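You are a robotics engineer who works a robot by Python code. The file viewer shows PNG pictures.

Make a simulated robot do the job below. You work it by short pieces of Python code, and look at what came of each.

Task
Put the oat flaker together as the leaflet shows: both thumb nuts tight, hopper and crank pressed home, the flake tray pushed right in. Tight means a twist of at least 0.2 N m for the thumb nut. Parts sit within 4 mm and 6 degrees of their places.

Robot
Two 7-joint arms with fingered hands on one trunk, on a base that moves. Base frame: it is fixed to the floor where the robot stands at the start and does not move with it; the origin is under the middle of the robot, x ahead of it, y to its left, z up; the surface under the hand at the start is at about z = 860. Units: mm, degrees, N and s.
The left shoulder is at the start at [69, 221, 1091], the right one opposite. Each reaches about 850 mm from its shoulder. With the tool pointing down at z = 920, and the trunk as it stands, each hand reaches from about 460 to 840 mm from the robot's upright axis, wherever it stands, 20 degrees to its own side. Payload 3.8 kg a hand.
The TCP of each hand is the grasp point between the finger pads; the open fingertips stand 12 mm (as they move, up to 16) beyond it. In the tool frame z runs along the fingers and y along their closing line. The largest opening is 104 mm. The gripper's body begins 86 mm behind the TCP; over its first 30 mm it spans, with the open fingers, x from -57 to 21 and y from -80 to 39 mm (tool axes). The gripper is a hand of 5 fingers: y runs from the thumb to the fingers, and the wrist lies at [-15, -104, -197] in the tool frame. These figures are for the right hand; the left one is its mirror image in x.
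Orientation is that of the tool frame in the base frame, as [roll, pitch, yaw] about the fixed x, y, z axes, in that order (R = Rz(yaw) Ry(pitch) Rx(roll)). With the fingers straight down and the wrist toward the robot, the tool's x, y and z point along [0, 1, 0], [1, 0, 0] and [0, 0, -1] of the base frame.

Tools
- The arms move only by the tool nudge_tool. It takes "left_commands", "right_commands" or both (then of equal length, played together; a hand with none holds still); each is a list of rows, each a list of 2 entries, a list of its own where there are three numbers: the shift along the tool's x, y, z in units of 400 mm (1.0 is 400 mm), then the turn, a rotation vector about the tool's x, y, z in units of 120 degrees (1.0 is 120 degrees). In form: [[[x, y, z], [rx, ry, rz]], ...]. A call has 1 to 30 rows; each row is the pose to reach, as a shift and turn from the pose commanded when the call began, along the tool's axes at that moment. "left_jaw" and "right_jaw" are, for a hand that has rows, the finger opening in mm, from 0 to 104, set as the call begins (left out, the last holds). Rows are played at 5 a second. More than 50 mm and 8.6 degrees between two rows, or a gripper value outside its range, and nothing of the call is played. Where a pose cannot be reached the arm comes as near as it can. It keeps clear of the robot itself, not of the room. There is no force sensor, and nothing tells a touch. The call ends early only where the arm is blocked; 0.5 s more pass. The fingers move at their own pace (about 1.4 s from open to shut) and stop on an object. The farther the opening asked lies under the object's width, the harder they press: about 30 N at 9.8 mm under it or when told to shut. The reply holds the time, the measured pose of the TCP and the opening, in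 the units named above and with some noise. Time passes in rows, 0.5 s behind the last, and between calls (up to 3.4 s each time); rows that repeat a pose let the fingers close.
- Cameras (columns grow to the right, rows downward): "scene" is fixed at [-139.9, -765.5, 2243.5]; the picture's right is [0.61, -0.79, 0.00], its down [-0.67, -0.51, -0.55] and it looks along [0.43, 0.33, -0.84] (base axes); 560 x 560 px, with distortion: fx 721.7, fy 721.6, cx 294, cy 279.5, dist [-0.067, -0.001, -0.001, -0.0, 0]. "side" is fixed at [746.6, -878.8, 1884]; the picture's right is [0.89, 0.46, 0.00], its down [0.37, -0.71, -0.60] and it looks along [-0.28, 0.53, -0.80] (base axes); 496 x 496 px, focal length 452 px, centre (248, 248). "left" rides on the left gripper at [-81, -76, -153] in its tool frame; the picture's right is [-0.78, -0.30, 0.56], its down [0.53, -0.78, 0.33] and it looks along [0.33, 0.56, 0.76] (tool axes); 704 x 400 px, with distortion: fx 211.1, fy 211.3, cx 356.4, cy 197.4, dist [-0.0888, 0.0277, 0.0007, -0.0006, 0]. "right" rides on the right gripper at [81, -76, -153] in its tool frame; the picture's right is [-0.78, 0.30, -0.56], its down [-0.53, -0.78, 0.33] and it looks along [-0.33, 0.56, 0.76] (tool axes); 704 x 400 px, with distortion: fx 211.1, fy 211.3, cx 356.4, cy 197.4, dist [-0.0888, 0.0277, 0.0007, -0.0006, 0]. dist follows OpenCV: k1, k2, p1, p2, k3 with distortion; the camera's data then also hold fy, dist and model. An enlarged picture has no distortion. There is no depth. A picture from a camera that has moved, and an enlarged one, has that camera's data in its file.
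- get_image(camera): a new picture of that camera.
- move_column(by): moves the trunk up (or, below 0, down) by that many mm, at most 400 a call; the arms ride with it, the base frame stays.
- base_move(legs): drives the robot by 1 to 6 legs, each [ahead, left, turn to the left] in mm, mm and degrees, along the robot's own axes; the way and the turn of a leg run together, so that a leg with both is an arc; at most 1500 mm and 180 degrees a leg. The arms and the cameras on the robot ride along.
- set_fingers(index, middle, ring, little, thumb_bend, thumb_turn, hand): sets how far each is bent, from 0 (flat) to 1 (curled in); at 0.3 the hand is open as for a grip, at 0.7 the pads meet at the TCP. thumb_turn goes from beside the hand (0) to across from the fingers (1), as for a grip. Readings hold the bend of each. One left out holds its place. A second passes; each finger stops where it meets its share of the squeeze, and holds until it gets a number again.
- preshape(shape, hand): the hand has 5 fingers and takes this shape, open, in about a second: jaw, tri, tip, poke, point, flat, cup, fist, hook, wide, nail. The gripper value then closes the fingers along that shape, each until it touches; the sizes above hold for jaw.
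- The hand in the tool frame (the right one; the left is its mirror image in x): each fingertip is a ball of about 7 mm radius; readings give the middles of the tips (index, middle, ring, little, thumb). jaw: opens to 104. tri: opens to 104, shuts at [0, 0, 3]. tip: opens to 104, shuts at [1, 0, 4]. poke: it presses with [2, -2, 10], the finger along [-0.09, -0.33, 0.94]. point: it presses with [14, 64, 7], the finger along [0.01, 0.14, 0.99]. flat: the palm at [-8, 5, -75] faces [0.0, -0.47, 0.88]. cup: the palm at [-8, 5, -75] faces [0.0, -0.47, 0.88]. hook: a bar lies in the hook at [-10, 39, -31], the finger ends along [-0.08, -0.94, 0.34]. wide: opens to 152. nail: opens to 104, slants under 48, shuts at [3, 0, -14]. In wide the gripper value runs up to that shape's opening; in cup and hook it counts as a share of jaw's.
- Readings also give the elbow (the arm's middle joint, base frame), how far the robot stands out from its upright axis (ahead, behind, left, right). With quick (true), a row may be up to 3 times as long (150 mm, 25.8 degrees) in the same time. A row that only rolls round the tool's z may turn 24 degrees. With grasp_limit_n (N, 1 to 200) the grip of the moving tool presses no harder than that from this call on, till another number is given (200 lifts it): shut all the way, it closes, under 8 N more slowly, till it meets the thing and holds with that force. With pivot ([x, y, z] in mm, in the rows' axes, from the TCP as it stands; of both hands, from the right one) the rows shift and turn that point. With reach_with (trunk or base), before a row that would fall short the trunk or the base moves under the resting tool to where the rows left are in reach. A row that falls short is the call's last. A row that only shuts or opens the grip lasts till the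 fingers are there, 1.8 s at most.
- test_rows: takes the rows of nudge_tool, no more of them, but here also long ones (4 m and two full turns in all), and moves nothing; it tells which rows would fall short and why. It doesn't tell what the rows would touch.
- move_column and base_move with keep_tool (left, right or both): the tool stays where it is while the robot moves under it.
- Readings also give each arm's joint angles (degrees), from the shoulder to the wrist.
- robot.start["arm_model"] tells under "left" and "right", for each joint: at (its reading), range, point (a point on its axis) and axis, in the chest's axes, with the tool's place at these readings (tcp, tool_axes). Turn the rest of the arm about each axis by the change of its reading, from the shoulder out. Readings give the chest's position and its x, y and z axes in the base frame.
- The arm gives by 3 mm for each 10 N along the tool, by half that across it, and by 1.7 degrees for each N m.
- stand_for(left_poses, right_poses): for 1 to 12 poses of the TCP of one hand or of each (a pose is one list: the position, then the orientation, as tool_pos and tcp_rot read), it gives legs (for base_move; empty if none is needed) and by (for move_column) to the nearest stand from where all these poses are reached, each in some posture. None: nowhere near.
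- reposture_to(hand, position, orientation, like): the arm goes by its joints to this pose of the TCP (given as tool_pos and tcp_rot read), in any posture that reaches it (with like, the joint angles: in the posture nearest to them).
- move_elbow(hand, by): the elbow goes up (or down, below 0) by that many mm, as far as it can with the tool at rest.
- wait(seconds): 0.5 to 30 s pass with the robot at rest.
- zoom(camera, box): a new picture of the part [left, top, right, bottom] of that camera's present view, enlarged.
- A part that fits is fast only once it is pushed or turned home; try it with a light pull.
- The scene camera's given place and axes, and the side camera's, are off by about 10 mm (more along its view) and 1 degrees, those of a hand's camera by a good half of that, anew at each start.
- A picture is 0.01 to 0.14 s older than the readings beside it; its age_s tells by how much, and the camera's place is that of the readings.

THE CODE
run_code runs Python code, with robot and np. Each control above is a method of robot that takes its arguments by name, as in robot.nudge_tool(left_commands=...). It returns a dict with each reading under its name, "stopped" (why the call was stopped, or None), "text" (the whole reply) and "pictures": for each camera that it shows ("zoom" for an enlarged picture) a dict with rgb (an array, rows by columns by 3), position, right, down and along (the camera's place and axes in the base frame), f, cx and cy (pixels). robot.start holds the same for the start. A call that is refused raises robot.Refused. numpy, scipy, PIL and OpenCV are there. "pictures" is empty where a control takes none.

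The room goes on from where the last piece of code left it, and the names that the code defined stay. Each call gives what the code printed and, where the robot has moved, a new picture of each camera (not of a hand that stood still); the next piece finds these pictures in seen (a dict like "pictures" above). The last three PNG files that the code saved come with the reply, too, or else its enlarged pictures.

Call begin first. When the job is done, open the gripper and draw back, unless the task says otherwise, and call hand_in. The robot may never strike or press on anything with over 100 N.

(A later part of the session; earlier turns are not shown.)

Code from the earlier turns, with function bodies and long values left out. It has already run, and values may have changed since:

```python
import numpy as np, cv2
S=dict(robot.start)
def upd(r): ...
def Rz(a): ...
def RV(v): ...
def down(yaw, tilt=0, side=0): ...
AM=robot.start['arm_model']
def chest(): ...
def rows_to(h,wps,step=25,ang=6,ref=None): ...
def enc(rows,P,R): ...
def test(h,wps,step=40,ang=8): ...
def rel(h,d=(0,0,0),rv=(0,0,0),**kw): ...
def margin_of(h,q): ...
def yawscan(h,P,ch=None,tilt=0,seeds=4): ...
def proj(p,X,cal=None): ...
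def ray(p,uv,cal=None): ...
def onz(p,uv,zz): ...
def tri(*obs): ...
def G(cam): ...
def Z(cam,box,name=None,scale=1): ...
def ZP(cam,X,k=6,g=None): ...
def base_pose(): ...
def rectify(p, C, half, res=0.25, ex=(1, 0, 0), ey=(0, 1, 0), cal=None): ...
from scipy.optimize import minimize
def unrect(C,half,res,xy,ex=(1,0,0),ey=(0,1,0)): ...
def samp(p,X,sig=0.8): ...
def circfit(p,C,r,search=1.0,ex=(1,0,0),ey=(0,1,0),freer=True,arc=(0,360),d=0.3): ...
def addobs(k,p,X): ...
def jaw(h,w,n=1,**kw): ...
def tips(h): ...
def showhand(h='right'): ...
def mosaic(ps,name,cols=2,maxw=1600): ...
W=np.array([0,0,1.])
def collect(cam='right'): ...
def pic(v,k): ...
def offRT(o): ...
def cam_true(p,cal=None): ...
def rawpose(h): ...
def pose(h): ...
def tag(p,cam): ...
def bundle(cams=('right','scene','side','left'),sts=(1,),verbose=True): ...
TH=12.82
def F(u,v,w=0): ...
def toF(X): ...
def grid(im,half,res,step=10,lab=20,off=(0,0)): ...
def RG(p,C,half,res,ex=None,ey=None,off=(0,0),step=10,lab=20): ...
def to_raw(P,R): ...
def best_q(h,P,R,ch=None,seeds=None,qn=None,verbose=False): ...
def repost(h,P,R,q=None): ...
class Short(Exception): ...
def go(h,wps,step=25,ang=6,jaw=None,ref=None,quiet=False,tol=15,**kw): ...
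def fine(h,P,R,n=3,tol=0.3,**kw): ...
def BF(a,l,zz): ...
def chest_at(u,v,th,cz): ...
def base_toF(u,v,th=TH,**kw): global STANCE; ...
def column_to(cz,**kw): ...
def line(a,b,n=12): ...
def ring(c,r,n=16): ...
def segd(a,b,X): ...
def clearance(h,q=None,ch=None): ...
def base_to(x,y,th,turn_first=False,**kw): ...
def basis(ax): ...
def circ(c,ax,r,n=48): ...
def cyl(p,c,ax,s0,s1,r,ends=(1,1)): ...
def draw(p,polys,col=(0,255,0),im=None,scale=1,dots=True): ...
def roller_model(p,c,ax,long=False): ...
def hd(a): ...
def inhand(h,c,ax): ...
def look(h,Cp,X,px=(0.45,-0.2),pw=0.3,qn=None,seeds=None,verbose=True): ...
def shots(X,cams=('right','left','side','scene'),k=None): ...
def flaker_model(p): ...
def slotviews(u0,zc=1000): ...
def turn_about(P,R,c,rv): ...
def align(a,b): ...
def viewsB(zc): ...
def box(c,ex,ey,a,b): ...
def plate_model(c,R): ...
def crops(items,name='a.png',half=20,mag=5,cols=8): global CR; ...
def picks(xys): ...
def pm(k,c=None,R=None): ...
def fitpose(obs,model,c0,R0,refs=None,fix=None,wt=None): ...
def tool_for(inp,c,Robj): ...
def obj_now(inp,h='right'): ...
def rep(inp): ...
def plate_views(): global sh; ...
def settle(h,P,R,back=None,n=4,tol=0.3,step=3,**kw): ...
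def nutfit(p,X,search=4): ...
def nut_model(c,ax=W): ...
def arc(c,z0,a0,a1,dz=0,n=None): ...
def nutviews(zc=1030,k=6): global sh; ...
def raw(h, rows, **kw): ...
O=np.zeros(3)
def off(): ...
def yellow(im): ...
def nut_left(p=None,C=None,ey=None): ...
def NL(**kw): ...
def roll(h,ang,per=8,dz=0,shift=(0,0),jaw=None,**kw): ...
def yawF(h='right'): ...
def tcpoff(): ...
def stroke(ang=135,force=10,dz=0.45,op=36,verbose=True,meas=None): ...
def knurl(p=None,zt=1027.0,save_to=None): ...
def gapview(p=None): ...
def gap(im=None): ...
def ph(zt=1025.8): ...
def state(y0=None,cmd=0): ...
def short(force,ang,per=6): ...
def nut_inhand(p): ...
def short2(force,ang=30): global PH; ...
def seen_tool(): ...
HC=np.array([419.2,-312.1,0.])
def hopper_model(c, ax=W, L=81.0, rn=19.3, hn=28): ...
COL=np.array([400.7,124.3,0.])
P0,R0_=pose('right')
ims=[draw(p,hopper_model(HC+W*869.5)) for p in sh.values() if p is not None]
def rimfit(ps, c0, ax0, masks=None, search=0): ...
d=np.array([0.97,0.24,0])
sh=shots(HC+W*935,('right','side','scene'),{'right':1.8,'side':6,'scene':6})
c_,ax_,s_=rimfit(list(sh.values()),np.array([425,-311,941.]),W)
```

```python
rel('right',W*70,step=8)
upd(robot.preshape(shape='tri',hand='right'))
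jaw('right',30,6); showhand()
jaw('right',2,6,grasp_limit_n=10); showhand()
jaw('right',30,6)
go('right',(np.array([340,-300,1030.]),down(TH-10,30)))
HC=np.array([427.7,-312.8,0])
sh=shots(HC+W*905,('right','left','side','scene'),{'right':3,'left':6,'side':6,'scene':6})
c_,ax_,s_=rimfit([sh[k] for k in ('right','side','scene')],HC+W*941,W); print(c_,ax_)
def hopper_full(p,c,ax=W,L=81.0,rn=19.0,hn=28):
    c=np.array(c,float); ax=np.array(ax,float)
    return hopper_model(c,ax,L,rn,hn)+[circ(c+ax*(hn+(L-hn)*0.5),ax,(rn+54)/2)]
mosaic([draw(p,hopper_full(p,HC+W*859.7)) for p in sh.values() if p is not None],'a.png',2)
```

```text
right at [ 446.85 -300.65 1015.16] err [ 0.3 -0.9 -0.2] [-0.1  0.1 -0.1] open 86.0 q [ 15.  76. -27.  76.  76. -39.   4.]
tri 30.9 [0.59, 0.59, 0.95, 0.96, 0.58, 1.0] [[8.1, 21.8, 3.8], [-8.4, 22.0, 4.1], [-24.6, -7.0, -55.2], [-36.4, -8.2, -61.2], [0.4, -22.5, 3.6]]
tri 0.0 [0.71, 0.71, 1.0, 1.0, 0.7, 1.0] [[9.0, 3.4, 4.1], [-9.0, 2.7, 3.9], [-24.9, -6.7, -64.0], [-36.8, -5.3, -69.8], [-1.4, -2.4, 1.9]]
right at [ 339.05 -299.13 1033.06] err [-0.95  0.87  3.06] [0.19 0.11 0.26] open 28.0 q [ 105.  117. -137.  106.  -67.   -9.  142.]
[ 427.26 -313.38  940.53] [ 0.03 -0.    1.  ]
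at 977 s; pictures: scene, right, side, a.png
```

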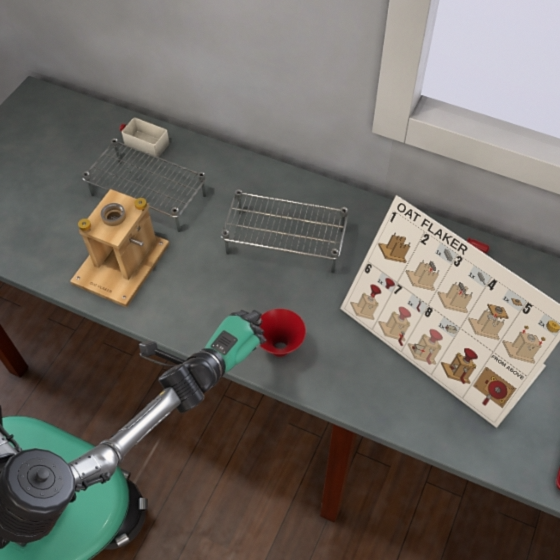

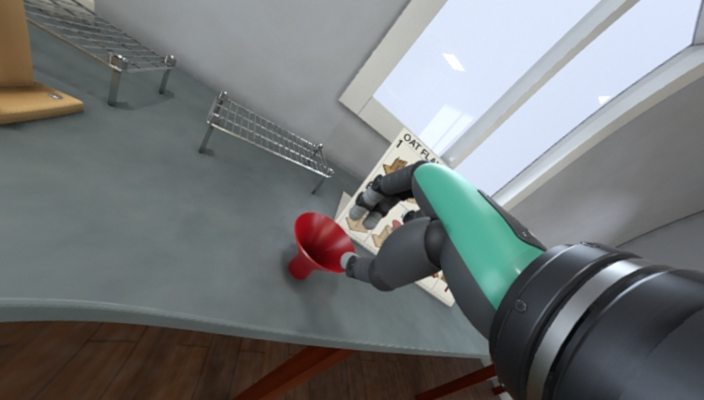

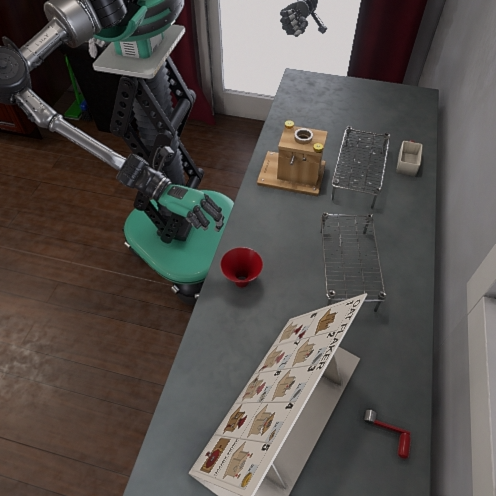

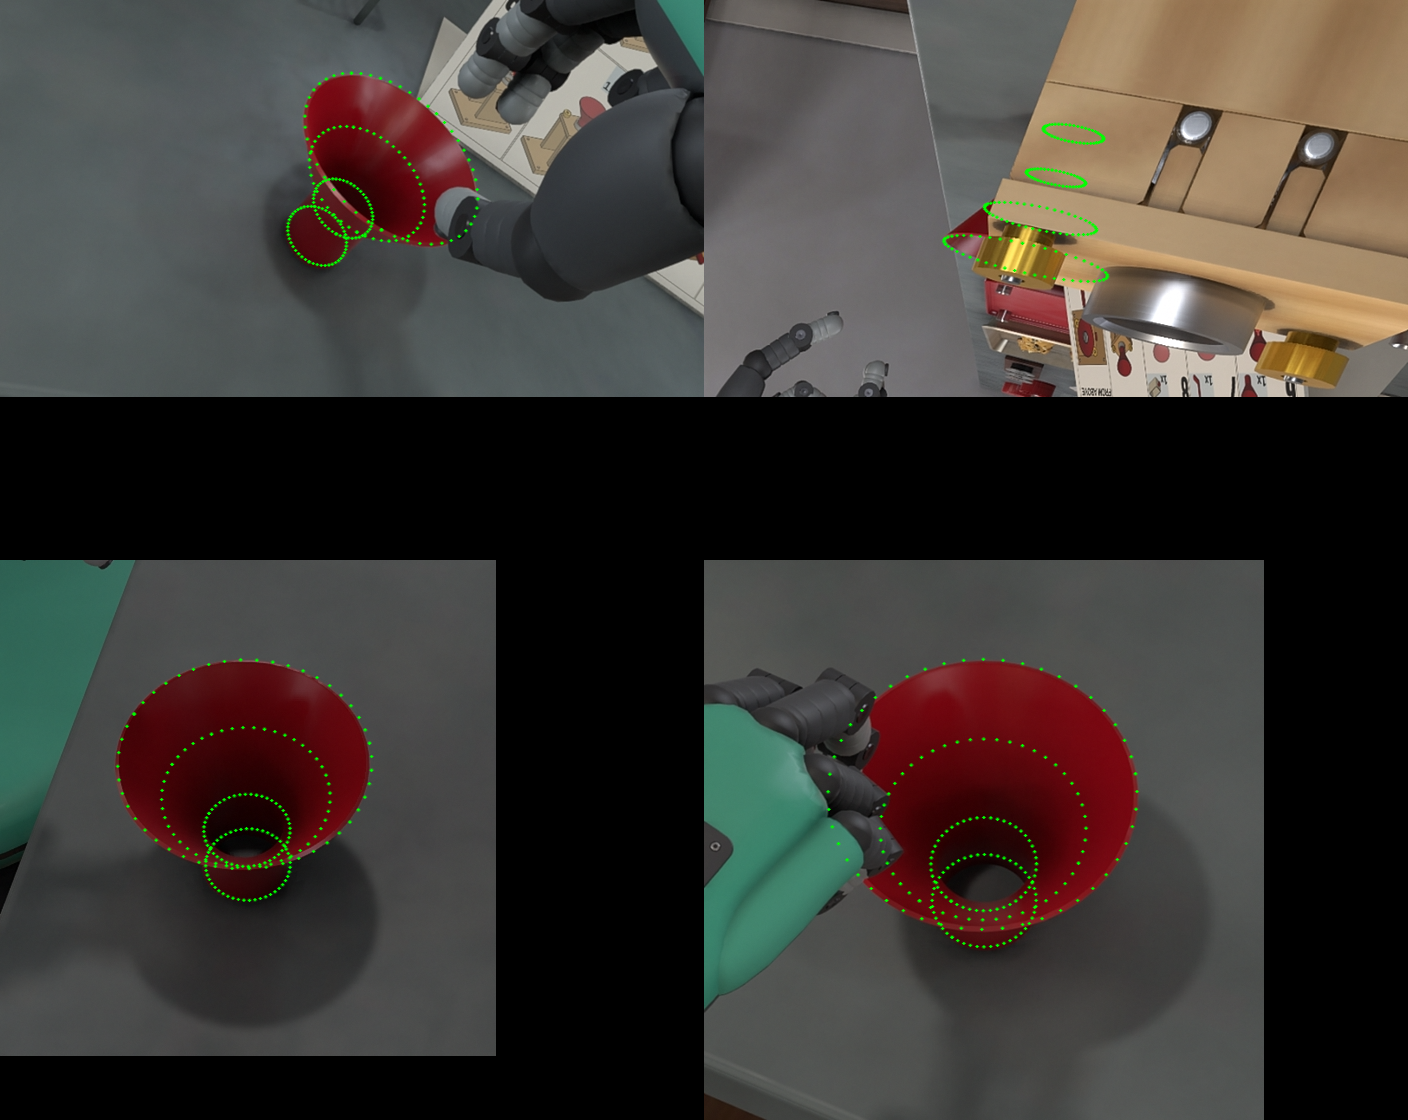

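```python
SL=33.5
def pinch_pose(c,yaw,dep=14):
    # c = neck end centre, upright hopper
    h=Rz(yaw)@np.array([1,0,0.]); R=down(yaw,SL)
    B=np.array(c,float)+W*(81-dep*np.cos(np.radians(SL)))-h*(53-dep*np.sin(np.radians(SL))-0.4)
    return B-R[:,2]*3.5,R
print(down(0,SL))
for yaw in (-50,-30,-10,10,30,50):
    for X in (HC+W*859.7,COL+W*1035):
        P,R=pinch_pose(X,TH+yaw)
        c_,q,e,el=best_q('right',P,R)
        print(yaw,np.round(toF(X)),'cost %.1f'%c_,np.round(q),'err %.1f'%e,np.round(toF(el)),clearance('right',q))
```

```text
[[ 0.    0.83  0.55]
 [ 1.   -0.   -0.  ]
 [ 0.    0.55 -0.83]]
-50 [ -70. -432.  860.] cost 0.7 [-15.  49. -12.  93. -34. -56. 103.] err 0.0 [-536. -291. 1177.] {'hopper': (92, 'flange'), 'table': (111, 'flange')}
-50 [   1.    0. 1035.] cost 3.9 [ 18.  -5. -38.  98. -65. -99.  67.] err 0.0 [-405.  -27. 1104.] {}
-30 [ -70. -432.  860.] cost 0.7 [-27.  43.   9.  92. -42. -23.  96.] err 0.0 [-586. -274. 1172.] {'hopper': (91, 'flange'), 'table': (111, 'flange')}
-30 [   1.    0. 1035.] cost 1.9 [ 15.  15. -44. 116. -45. -91.  64.] err 0.0 [-419. -129. 1101.] {}
-10 [ -70. -432.  860.] cost 0.3 [-31.  53.   9.  80.  32.  10.  26.] err 0.0 [-577. -309. 1210.] {'hopper': (91, 'flange'), 'table': (111, 'flange')}
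-10 [   1.    0. 1035.] cost 1.7 [ 13.  36. -42. 127. -26. -75.  64.] err 0.0 [-437. -228. 1136.] {}
10 [ -70. -432.  860.] cost 0.4 [-14.  63. -11.  57.   2.  39.  58.] err 0.0 [-521. -331. 1233.] {'hopper': (92, 'flange'), 'table': (111, 'flange')}
10 [   1.    0. 1035.] cost 1.5 [  4.  49. -28. 130.  -5. -48.  53.] err 0.0 [-475. -282. 1171.] {}
30 [ -70. -432.  860.] cost 771.5 [  27.   51.   -6.   11.  130.  -76. -117.] err 39.2 [-405. -298. 1220.] {'hopper': (94, 'flange')}
30 [   1.    0. 1035.] cost 0.4 [  3.  59. -21. 122.  37. -24.  18.] err 0.0 [-479. -316. 1213.] {}
50 [ -70. -432.  860.] cost 14123.8 [  33.   53.  -17.   11.  127.  -81. -122.] err 168.0 [-392. -301. 1235.] {'hopper': (100, 'flange')}
50 [   1.    0. 1035.] cost 0.6 [  9.  53. -16. 106. 100. -37. -49.] err 0.0 [-458. -301. 1197.] {}
at 977 s; pictures: none, as the robot has not moved
```

```python
Pg,Rg=pinch_pose(HC+W*859.7,TH-35)
Pp=Pg-Rg[:,2]*50+W*50
q=best_q('right',Pp,Rg,seeds=[[-25,45,5,92,-40,-30,97]],verbose=True)[1]
repost('right',Pp,Rg,q)
go('right',[(Pg-Rg[:,2]*45,Rg),(Pg-Rg[:,2]*22,Rg)],step=10)
sh=shots(HC+W*925,('right','side','scene'),{'right':2,'side':6,'scene':6})
c_,ax_,s_=rimfit([sh['right']],HC+W*941,W); print('right',c_,ax_)
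print(circfit(sh['right'],HC+W*940.6,54,search=3,d=0.6,arc=(-40,130),freer=False))
mosaic([draw(p,hopper_model(HC+W*859.7)) for p in sh.values() if p is not None],'a.png',2)
```

```text
cost 0.9 [-39.  42.  22. 114. -21. -37.  75.] err 0.0 elbow [-149. -283. 1191.]
right at [ 357.88 -285.57 1023.86] [-37.2, 38.6, 22.6, 113.7, -19.2, -35.7, 70.5] elbow [-151.6, -267.4, 1180.8]
right at [ 374.07 -290.6   949.96] err [ 0.95 -0.05 -0.33] [ 0.04  0.09 -0.04] open 28.0 q [-26.  31.  16.  98. -32. -26.  74.]
right [ 433.56 -318.41  938.68] [ 0.01 -0.01  1.  ]
(array([ 429.08, -314.09,  940.6 ]), 54, np.float64(5.9500828766587075))
at 986 s; pictures: scene, right, side, a.png
```

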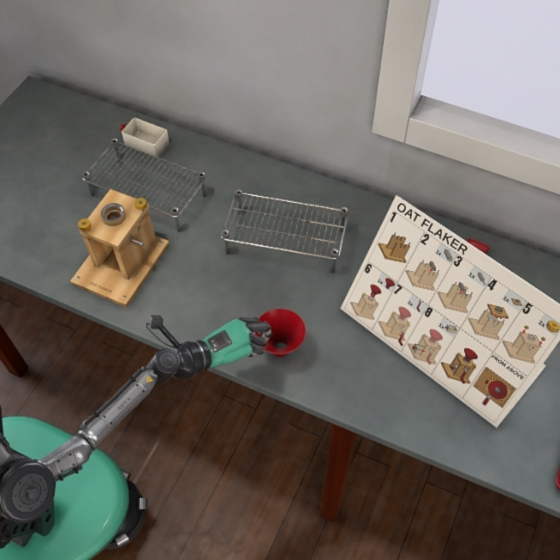

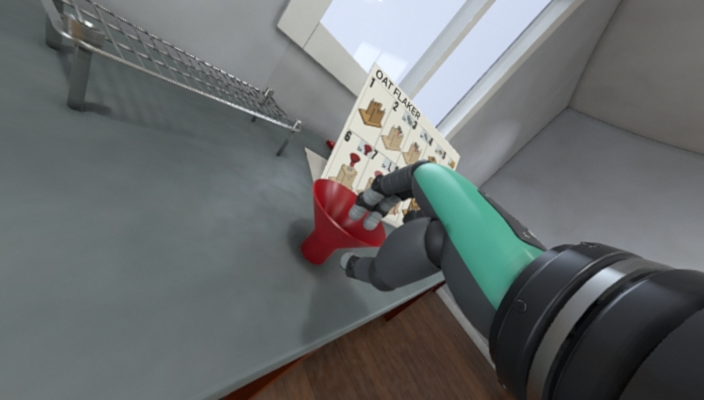

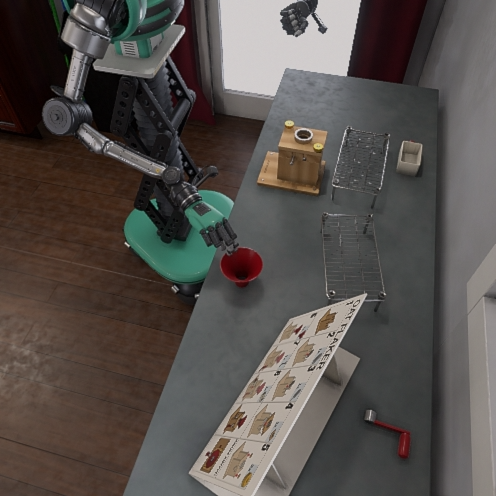

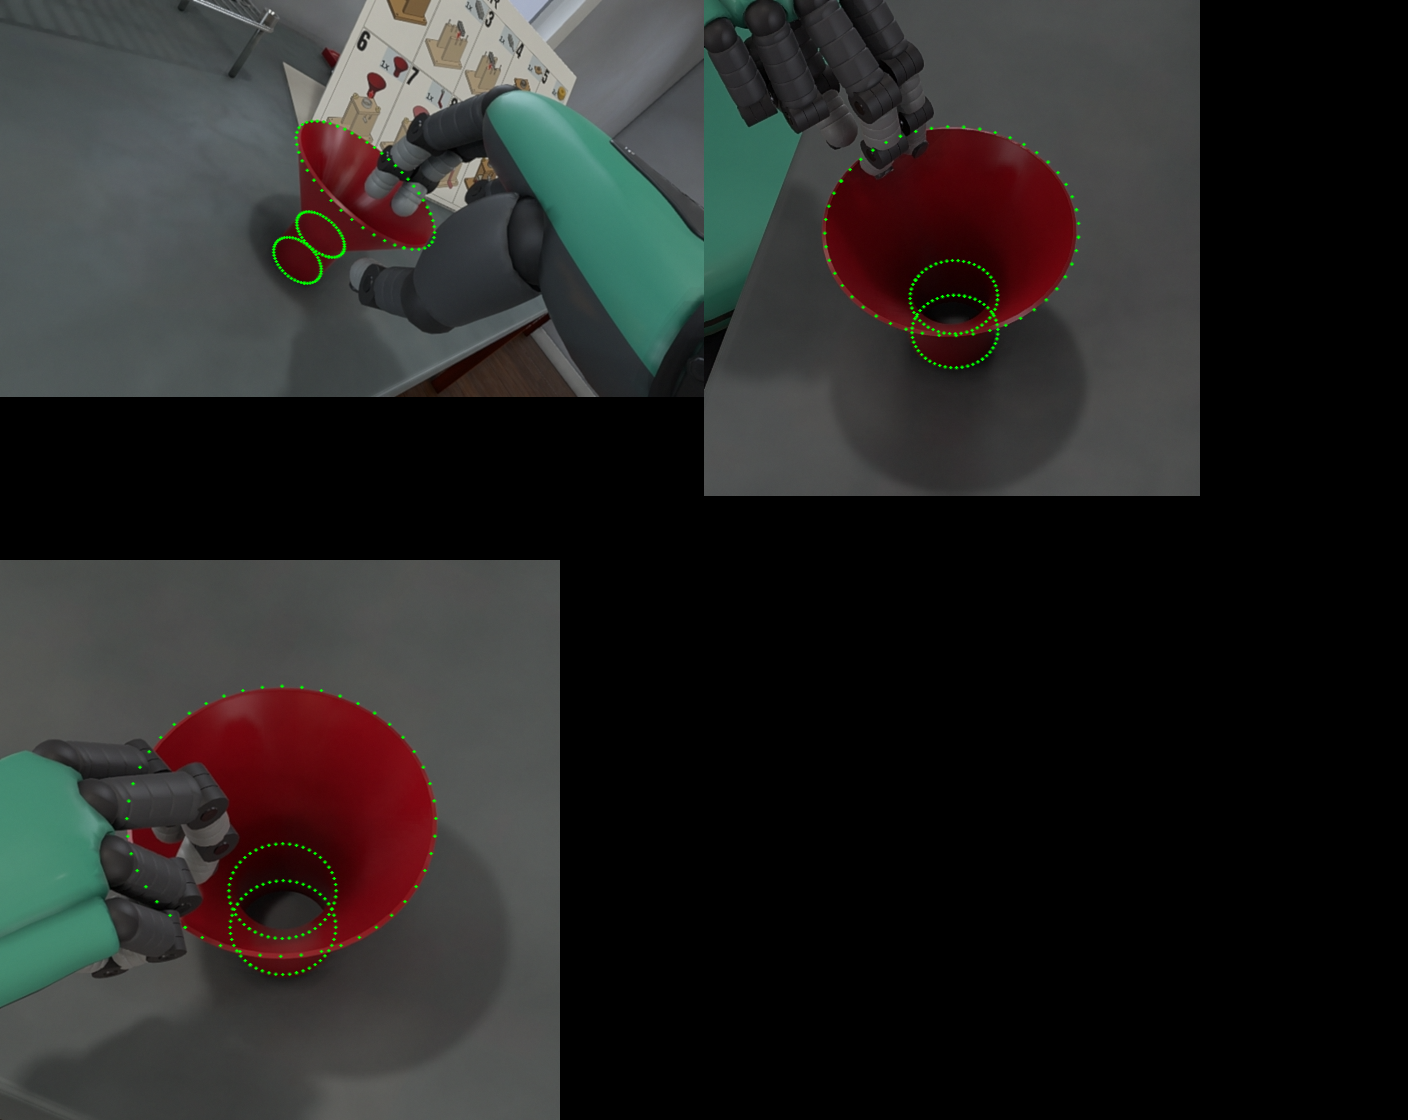

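```python
Pg,Rg=pinch_pose(HC+np.array([1,-1,859.7]),TH-35,dep=15)
go('right',(Pg,Rg),step=5); 
jaw('right',14,3,grasp_limit_n=5); showhand()
jaw('right',0,8,grasp_limit_n=5); showhand()
jaw('right',0,4,grasp_limit_n=18); showhand()
def hop_look(c0,ax0=W,cams=('right','side','scene'),name='a.png'):
    global sh
    sh=shots(np.array(c0)-ax0*25,cams,{'right':2,'left':3.5,'side':6,'scene':6})
    ps=[p for p in sh.values() if p is not None]
    c_,ax_,s_=rimfit(ps,np.array(c0,float),ax0)
    print('rim',c_,'axis tilt',np.degrees(ax_[:2]),'score',s_,'neck end',c_-81*ax_)
    mosaic([draw(p,hopper_model(c_-81*ax_,ax_,rn=19)) for p in ps],name,2); return c_,ax_
hop_look(HC+W*941)
raw('right',[(W*k,O) for k in (2,4,6,8,10)]); showhand()
c_,ax_=hop_look(HC+W*951,name='b.png')
```

```text
right at [ 385.26 -295.22  931.36] err [-0.61  1.12  0.25] [0.17 0.15 0.06] open 28.0 q [-22.  29.  16.  92. -34. -22.  74.]
tri 11.7 [0.64, 0.64, 0.95, 0.96, 0.66, 1.0] [[9.6, 14.6, 4.2], [-8.9, 13.6, 4.0], [-24.6, -7.2, -55.7], [-35.8, -8.2, -61.8], [0.0, -13.8, 2.4]]
tri 0.0 [0.69, 0.7, 1.0, 1.0, 0.7, 1.0] [[8.8, 5.7, 3.7], [-8.6, 7.4, 3.2], [-25.3, -6.3, -64.3], [-36.7, -5.5, -68.6], [-0.2, -7.6, 3.0]]
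tri 0.0 [0.7, 0.7, 1.0, 1.0, 0.7, 1.0] [[8.8, 5.7, 3.7], [-8.3, 6.7, 3.3], [-24.8, -3.8, -64.3], [-37.5, -5.8, -70.0], [-0.1, -5.6, 3.6]]
rim [ 426.87 -310.36  940.95] axis tilt [-0.27  1.26] score 0.9023266334375042 neck end [ 427.25 -312.14  859.97]
tri 0.0 [0.7, 0.7, 1.0, 1.0, 0.7, 1.0] [[8.8, 5.7, 3.7], [-8.5, 7.0, 3.9], [-25.8, -3.1, -64.8], [-37.5, -5.8, -70.0], [-0.4, -4.7, 3.6]]
rim [ 428.95 -311.07  941.96] axis tilt [ 9.26 -1.92] score 0.8889942894585835 neck end [ 415.86 -308.37  862.07]
at 994 s; pictures: scene, right, side, a.png, b.png
```

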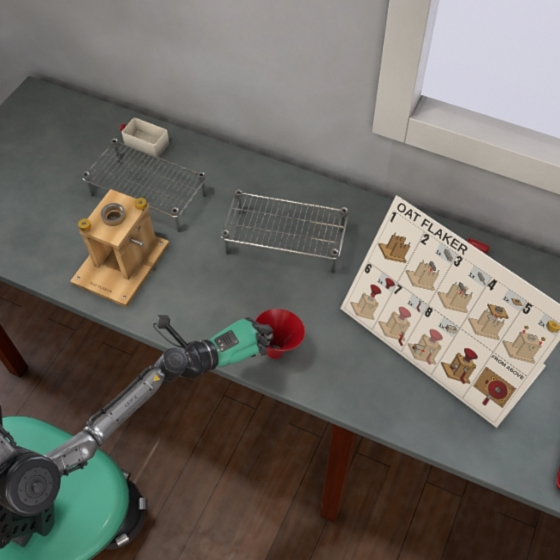

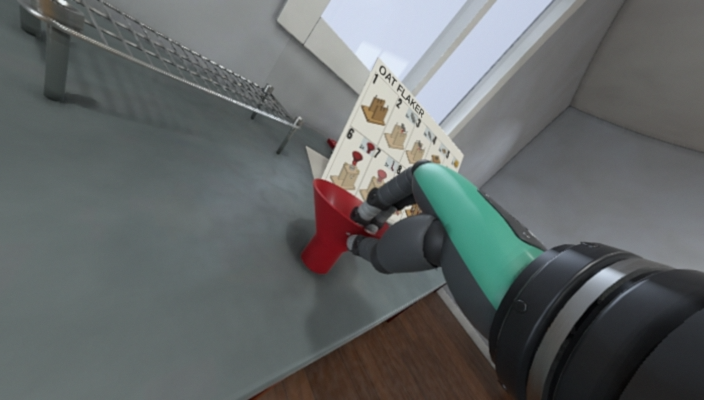

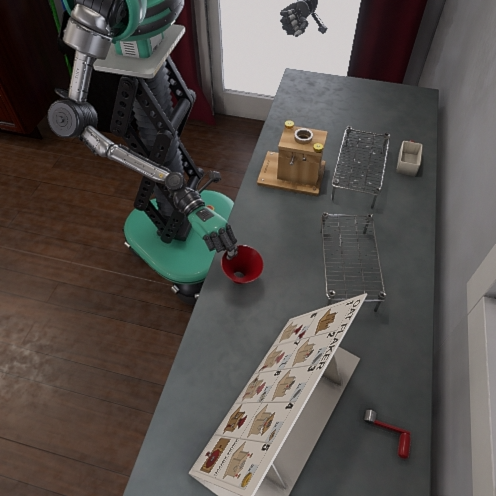

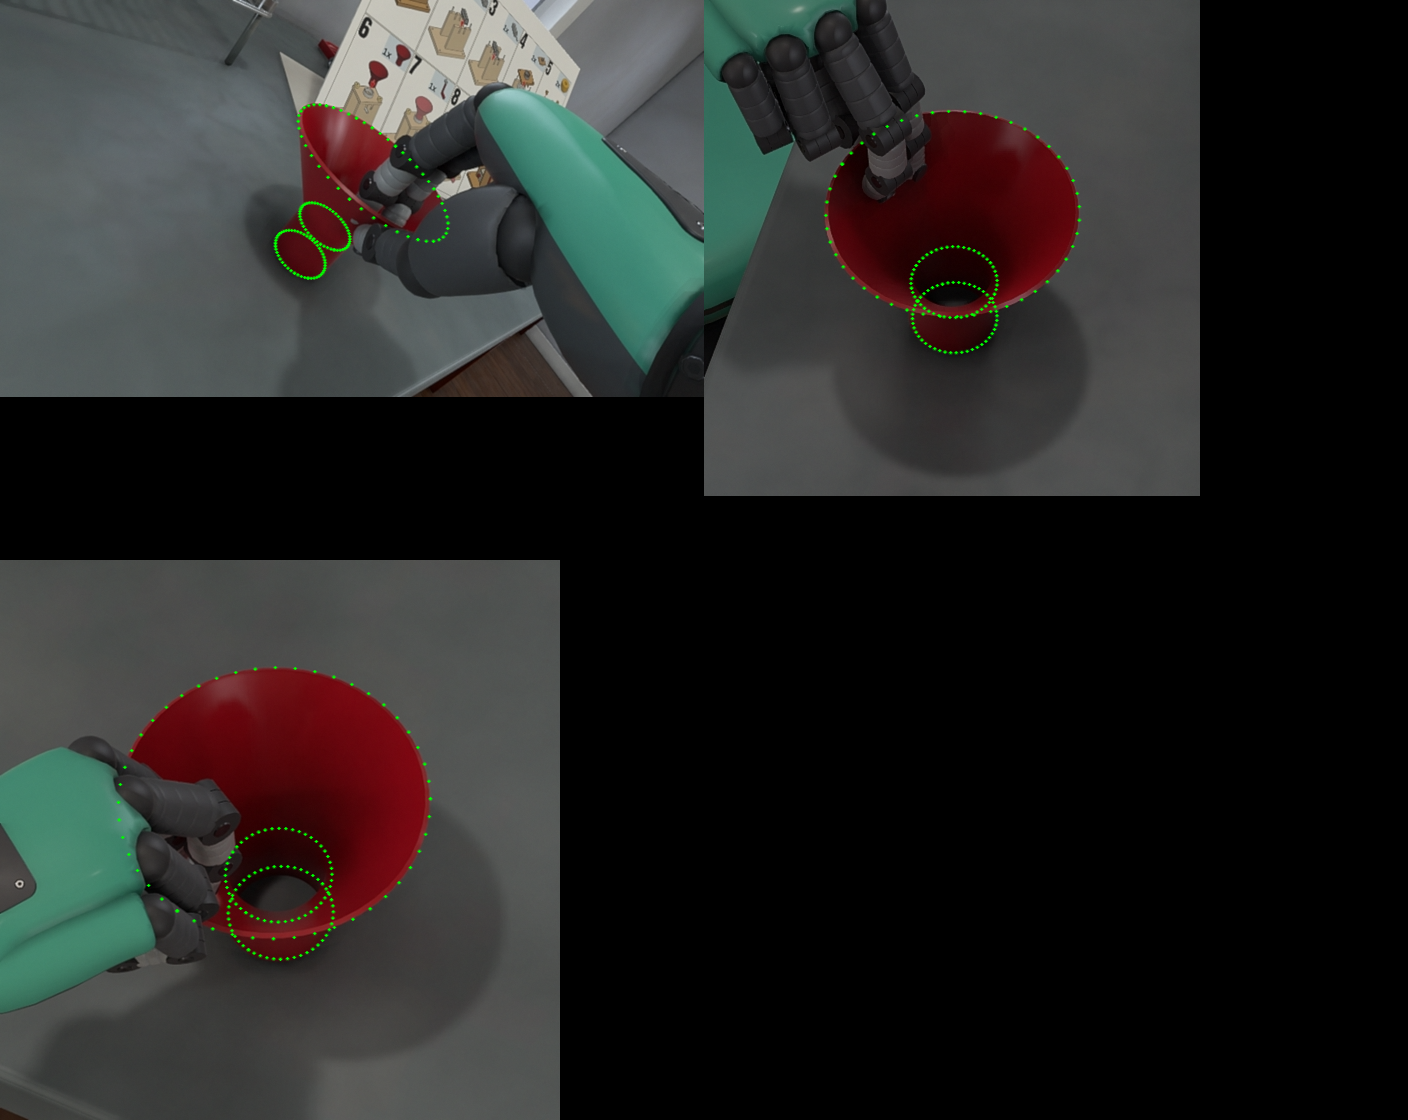

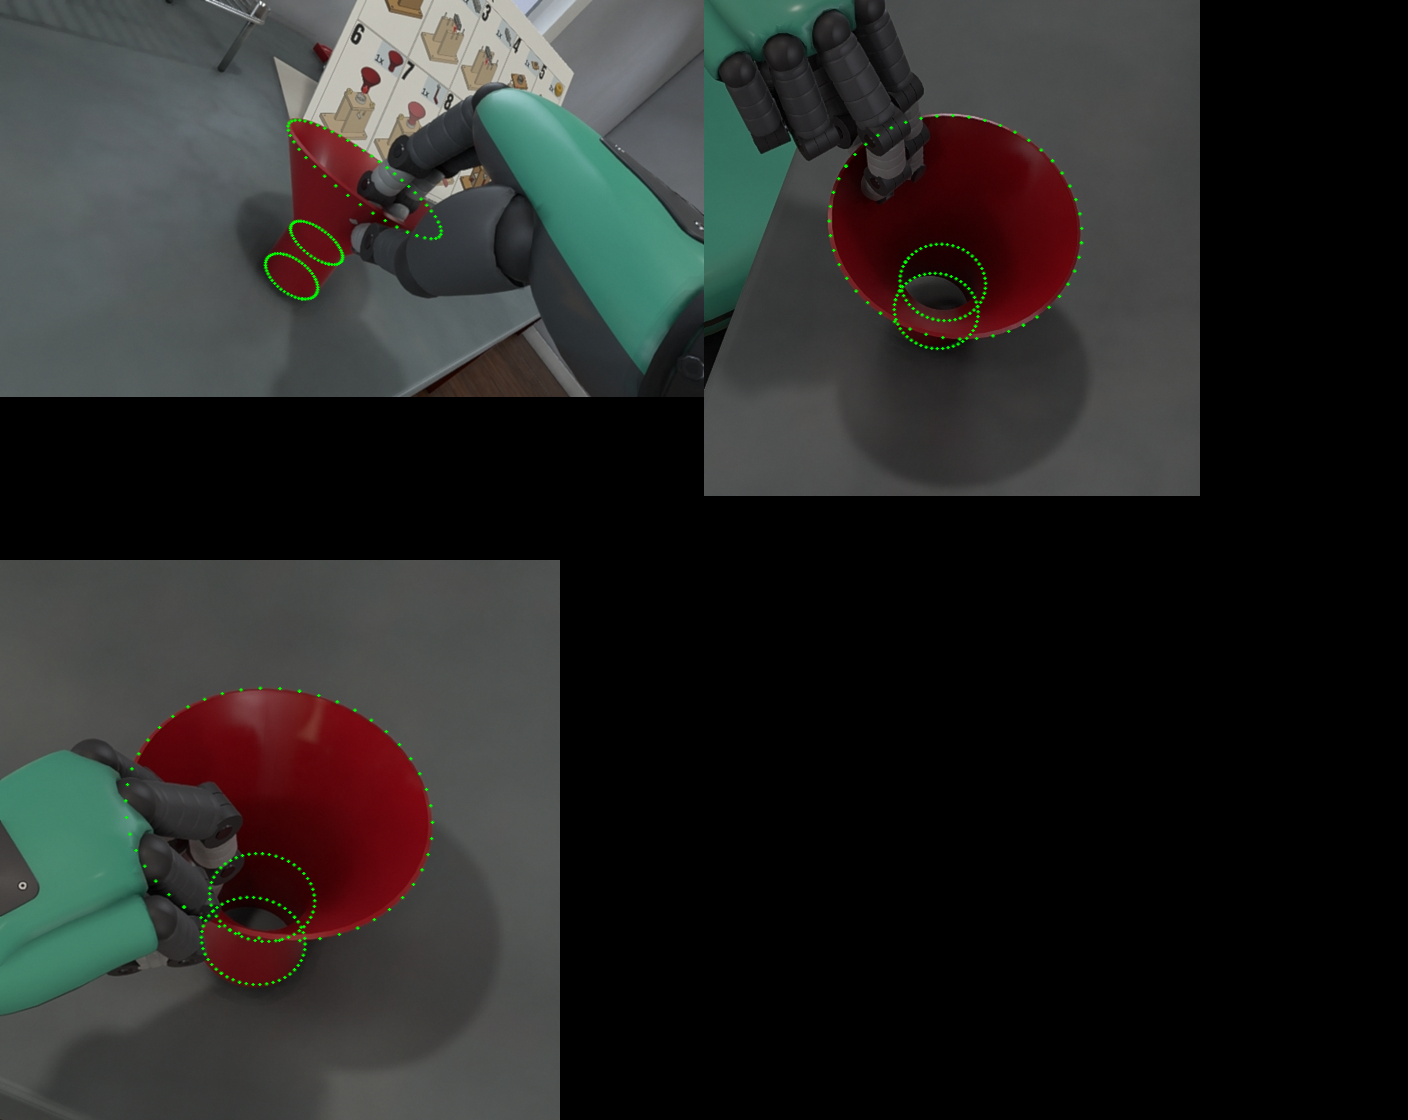

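```python
raw('right',[(W*-k,O) for k in (2,4,6,8,10)]); showhand()
hop_look(HC+W*941)
jaw('right',0,5,grasp_limit_n=30); showhand()
hop_look(HC+W*941)
raw('right',[(W*k,O) for k in (2,4,6,8,10)]); showhand()
c_,ax_=hop_look(HC+W*945,RV([0,6,0])@W,name='a.png')
```

```text
tri 0.0 [0.7, 0.7, 1.0, 1.0, 0.7, 1.0] [[8.8, 5.7, 3.7], [-8.5, 7.0, 3.9], [-25.8, -3.1, -64.8], [-37.5, -5.8, -70.0], [-0.3, -6.4, 2.5]]
rim [ 426.3  -309.4   940.27] axis tilt [0.83 0.42] score 0.9068500012659813 neck end [ 425.13 -310.    859.28]
tri 0.0 [0.7, 0.7, 1.0, 1.0, 0.71, 1.0] [[9.8, 4.6, 3.9], [-7.4, 6.5, 3.3], [-25.8, -3.1, -64.8], [-37.5, -5.8, -70.0], [-0.1, -4.6, 3.3]]
rim [ 426.67 -309.51  941.46] axis tilt [ 1.6  -0.12] score 0.907806292607465 neck end [ 424.4  -309.33  860.49]
tri 0.0 [0.7, 0.7, 1.0, 1.0, 0.71, 1.0] [[9.8, 4.6, 3.9], [-8.2, 7.2, 4.7], [-25.8, -3.1, -64.8], [-37.5, -5.8, -70.0], [-0.1, -4.6, 3.3]]
rim [ 430.12 -308.2   942.64] axis tilt [ 8.66 -1.63] score 0.902526821450968 neck end [ 417.88 -305.9   862.61]
at 997 s; pictures: scene, side, a.png
```

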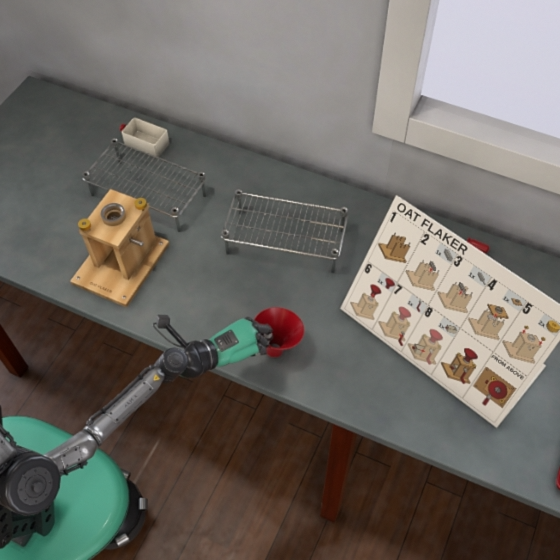

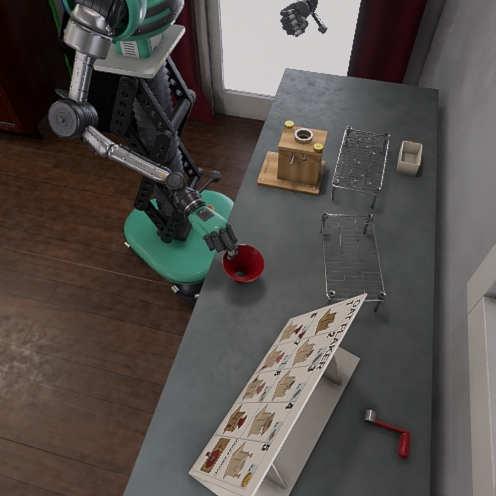

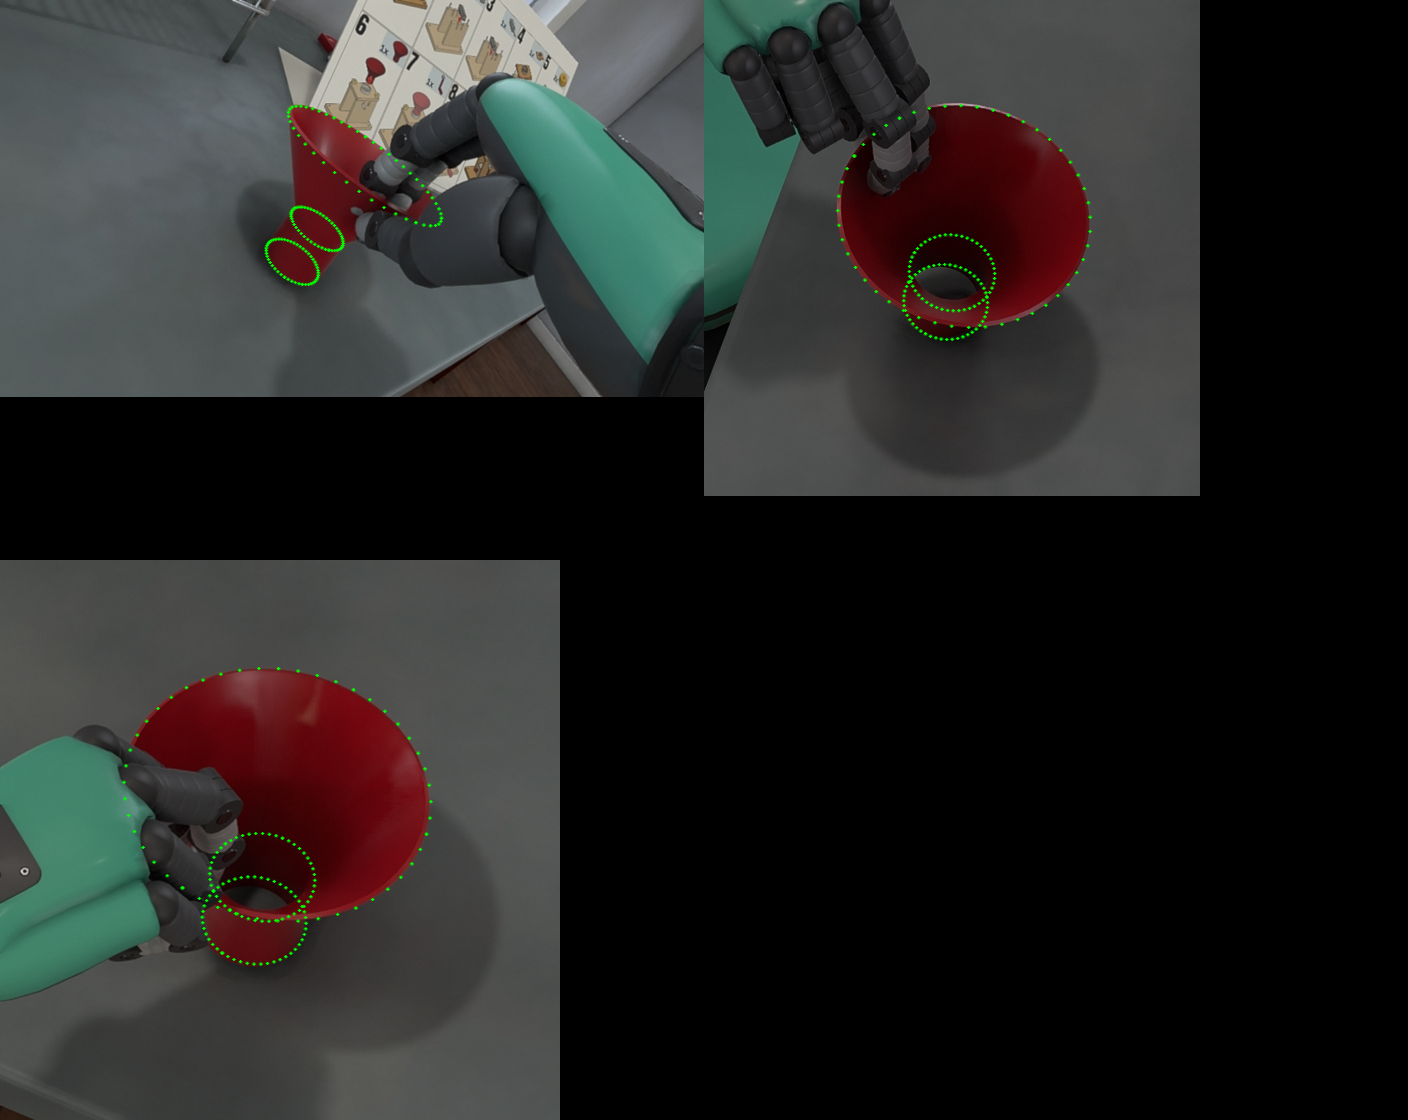

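```python
P,R=pose('right'); ax=R[:,0].copy(); print(ax, (RV(-ax*10)@R)[:,2],R[:,2])
def tiphand(a,dz=0):
    P,R=pose('right'); ax=R[:,0]*-1; n=max(int(np.ceil(abs(a)/1.5)),1)
    piv=R@np.array([0,0,3.5])
    raw('right',[(piv-RV(ax*a*k/n)@piv+W*dz*k/n,ax*a*k/n) for k in range(1,n+1)])
    P,R=pose('right'); print('tilt',np.degrees(np.arccos(-R[2,2])),P,np.round(S['right_joint angles']),tips('right')[[0,1,4]].tolist())
for a in (5,5):
    tiphand(a); c_,ax_=hop_look(c_,ax_); print('low edge',(c_-81*ax_)[2]-19*np.hypot(*ax_[:2]))
```

```text
[ 0.38  0.93 -0.  ] [ 0.64 -0.26 -0.73] [ 0.51 -0.21 -0.83]
tilt 38.70043570289318 [ 385.26 -295.52  939.16] [-21.  21.  21.  92. -47. -16.  77.] [[9.8, 4.6, 3.9], [-8.2, 7.2, 4.7], [1.6, -5.1, 3.5]]
rim [ 428.77 -308.43  946.51] axis tilt [ 4.7  -0.38] score 0.8705673356906284 neck end [ 422.13 -307.9   865.79]
low edge 864.2256860912528
tilt 43.50009195956277 [ 384.46 -296.32  940.56] [-14.   8.  31.  90. -64.  -4.  78.] [[9.8, 4.6, 3.9], [-8.2, 7.2, 4.7], [1.6, -5.1, 3.5]]
rim [ 428.27 -306.71  948.97] axis tilt [1.23 1.93] score 0.8369617110505283 neck end [ 426.53 -309.43  868.03]
low edge 867.2708845408862
at 1000 s; pictures: scene, right, side, a.png
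```

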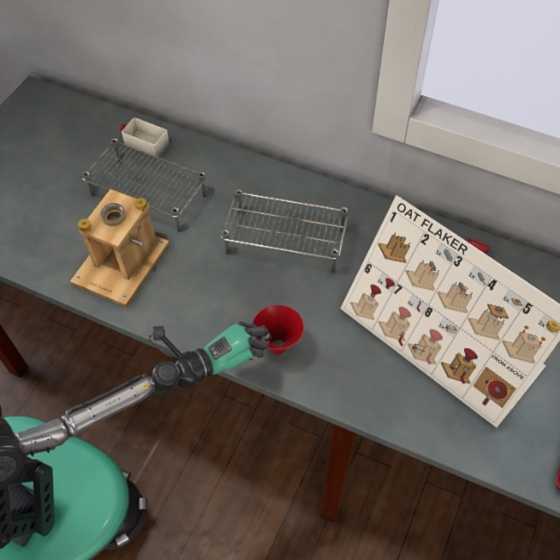

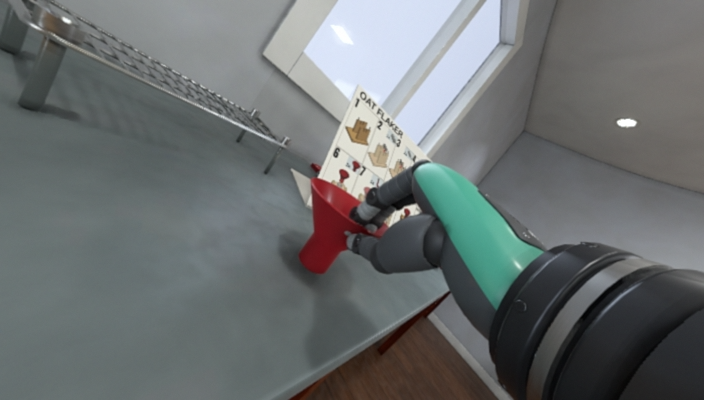

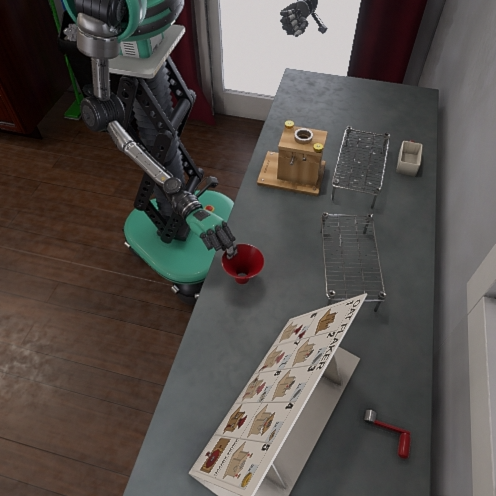

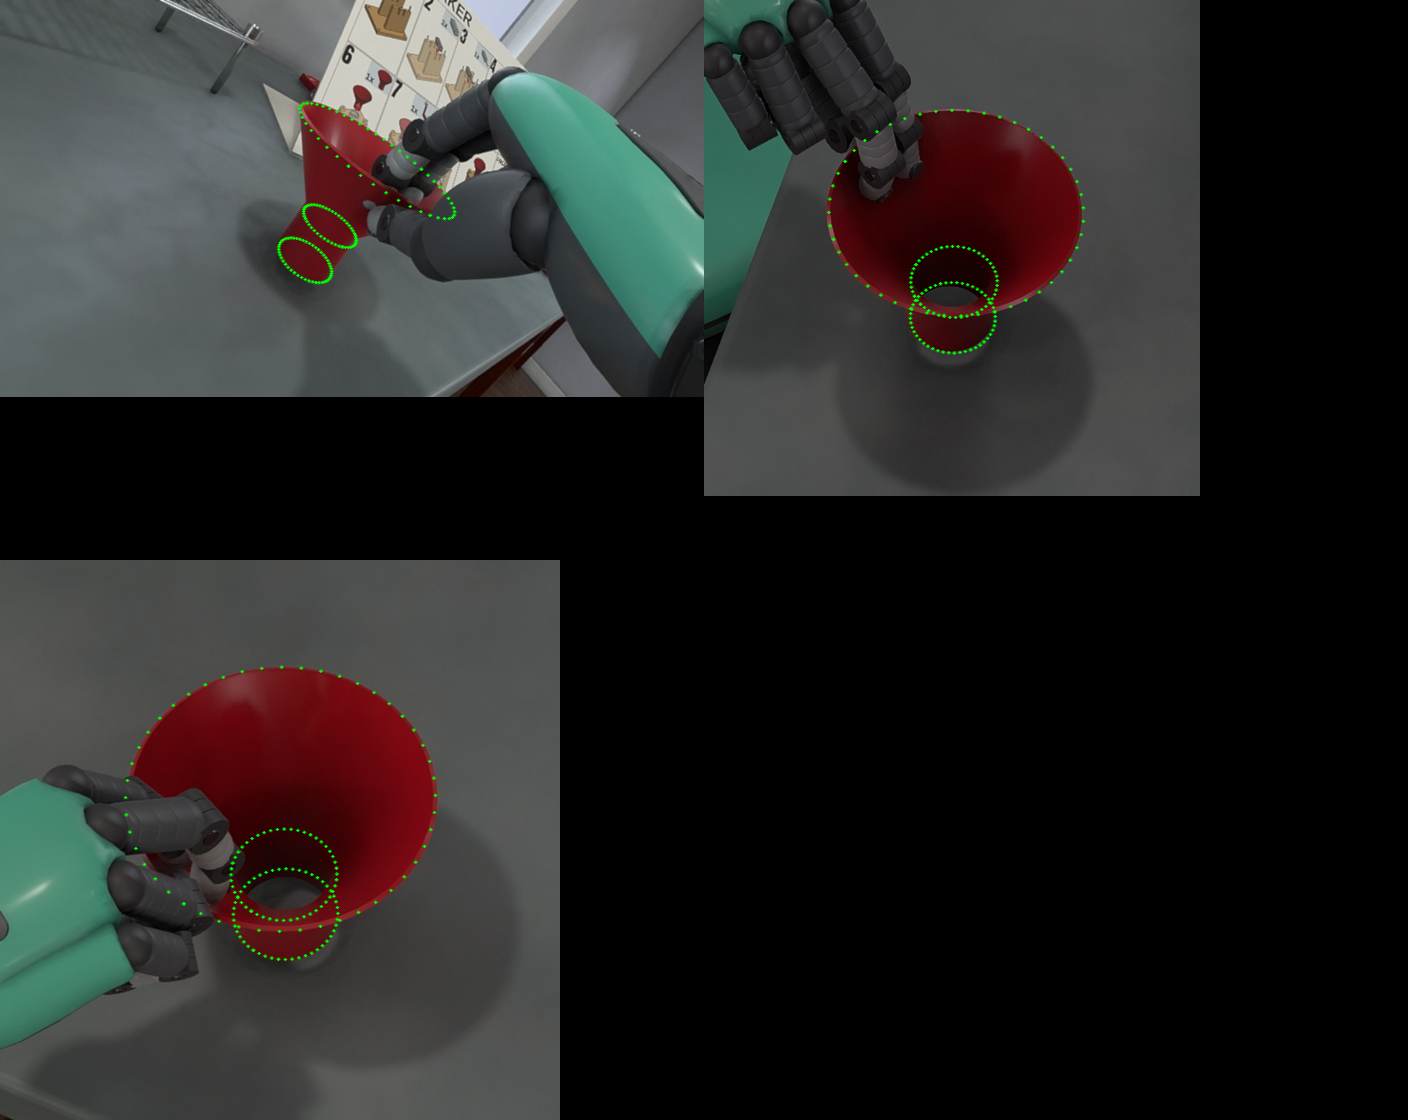

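```python
upd(robot.wait(seconds=8)); c_,ax_=hop_look(c_,ax_)
P,R=pose('right'); HIN=(R.T@(c_-81*ax_-P),R.T@ax_); print(HIN, AM['right']['range'])
def hop_tool(c,yaw):
    # tool pose with hopper upright, neck end at c
    R=down(yaw,43.5); a=R@HIN[1]; k=np.cross(a,W); R=RV(k/np.linalg.norm(k)*np.degrees(np.arcsin(np.linalg.norm(k))))@R
    return np.array(c,float)-R@HIN[0],R
for yaw in (-30,-15,0,15,30):
    for X in (F(-70,-300,1000),COL+W*1050,COL+W*1011):
        Pq,Rq=hop_tool(X,TH+yaw)
        cc,q,e,el=best_q('right',Pq,Rq,seeds=[[8,42,-35,128,-15,-60,58],S['right_joint angles']])
        print(yaw,np.round(toF(X)),'cost %.1f'%cc,np.round(q),'err %.1f'%e,np.round(toF(el)),clearance('right',q))
```

```text
rim [ 427.9  -310.19  947.97] axis tilt [2.37 1.03] score 0.8320338665988811 neck end [ 424.55 -311.66  867.05]
(array([  1.37, -19.67,  82.95]), array([ 0.03,  0.71, -0.7 ])) [[-66.0, 170.0], [-23.0, 147.0], [-147.0, 147.0], [2.0, 144.0], [-164.0, 164.0], [-115.0, 115.0], [-172.0, 172.0]]
-30 [ -70. -300. 1000.] cost 1.5 [-38.  47.   7. 126. -45. -50.  95.] err 0.0 [-614. -288. 1200.] {}
-30 [   1.    0. 1050.] cost 1.8 [ 16.  20. -50. 116. -56. -89.  73.] err 0.0 [-421. -150. 1106.] {}
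-30 [   1.    0. 1011.] cost 1.8 [ 11.  18. -48. 111. -60. -84.  77.] err 0.0 [-443. -141. 1097.] {}
-15 [ -70. -300. 1000.] cost 1.2 [-40.  30.  23. 122. -26. -15.  66.] err 0.0 [-654. -228. 1167.] {}
-15 [   1.    0. 1050.] cost 1.6 [ 10.  33. -45. 125. -46. -74.  73.] err 0.0 [-450. -214. 1124.] {}
-15 [   1.    0. 1011.] cost 1.3 [  6.  31. -45. 120. -51. -69.  78.] err 0.0 [-467. -206. 1115.] {}
0 [ -70. -300. 1000.] cost 1.2 [-45.  39.  30. 114. -41.   6.  90.] err 0.0 [-649. -269. 1200.] {}
0 [   1.    0. 1050.] cost 1.8 [  1.  43. -34. 130. -35. -52.  72.] err 0.0 [-485. -260. 1149.] {}
0 [   1.    0. 1011.] cost 1.1 [ -1.  42. -36. 124. -43. -49.  78.] err 0.0 [-494. -254. 1143.] {}
15 [ -70. -300. 1000.] cost 0.9 [-42.  47.  31. 101. -30.  28.  82.] err 0.0 [-622. -296. 1216.] {}
15 [   1.    0. 1050.] cost 1.2 [ -5.  52. -23. 128. -22. -30.  68.] err 0.0 [-503. -295. 1181.] {}
15 [   1.    0. 1011.] cost 0.7 [ -9.  44. -21. 123. -27. -23.  66.] err 0.0 [-521. -270. 1155.] {}
30 [ -70. -300. 1000.] cost 0.7 [-36.  60.  23.  84. -17.  47.  75.] err 0.0 [-572. -332. 1247.] {}
30 [   1.    0. 1050.] cost 0.3 [ -5.  57. -17. 120.  25.  -8.  28.] err 0.0 [-500. -313. 1205.] {}
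30 [   1.    0. 1011.] cost 0.3 [ -5.  54. -20. 115.  23.  -4.  26.] err 0.0 [-503. -303. 1191.] {}
at 1008 s; pictures: scene, side, a.png
```

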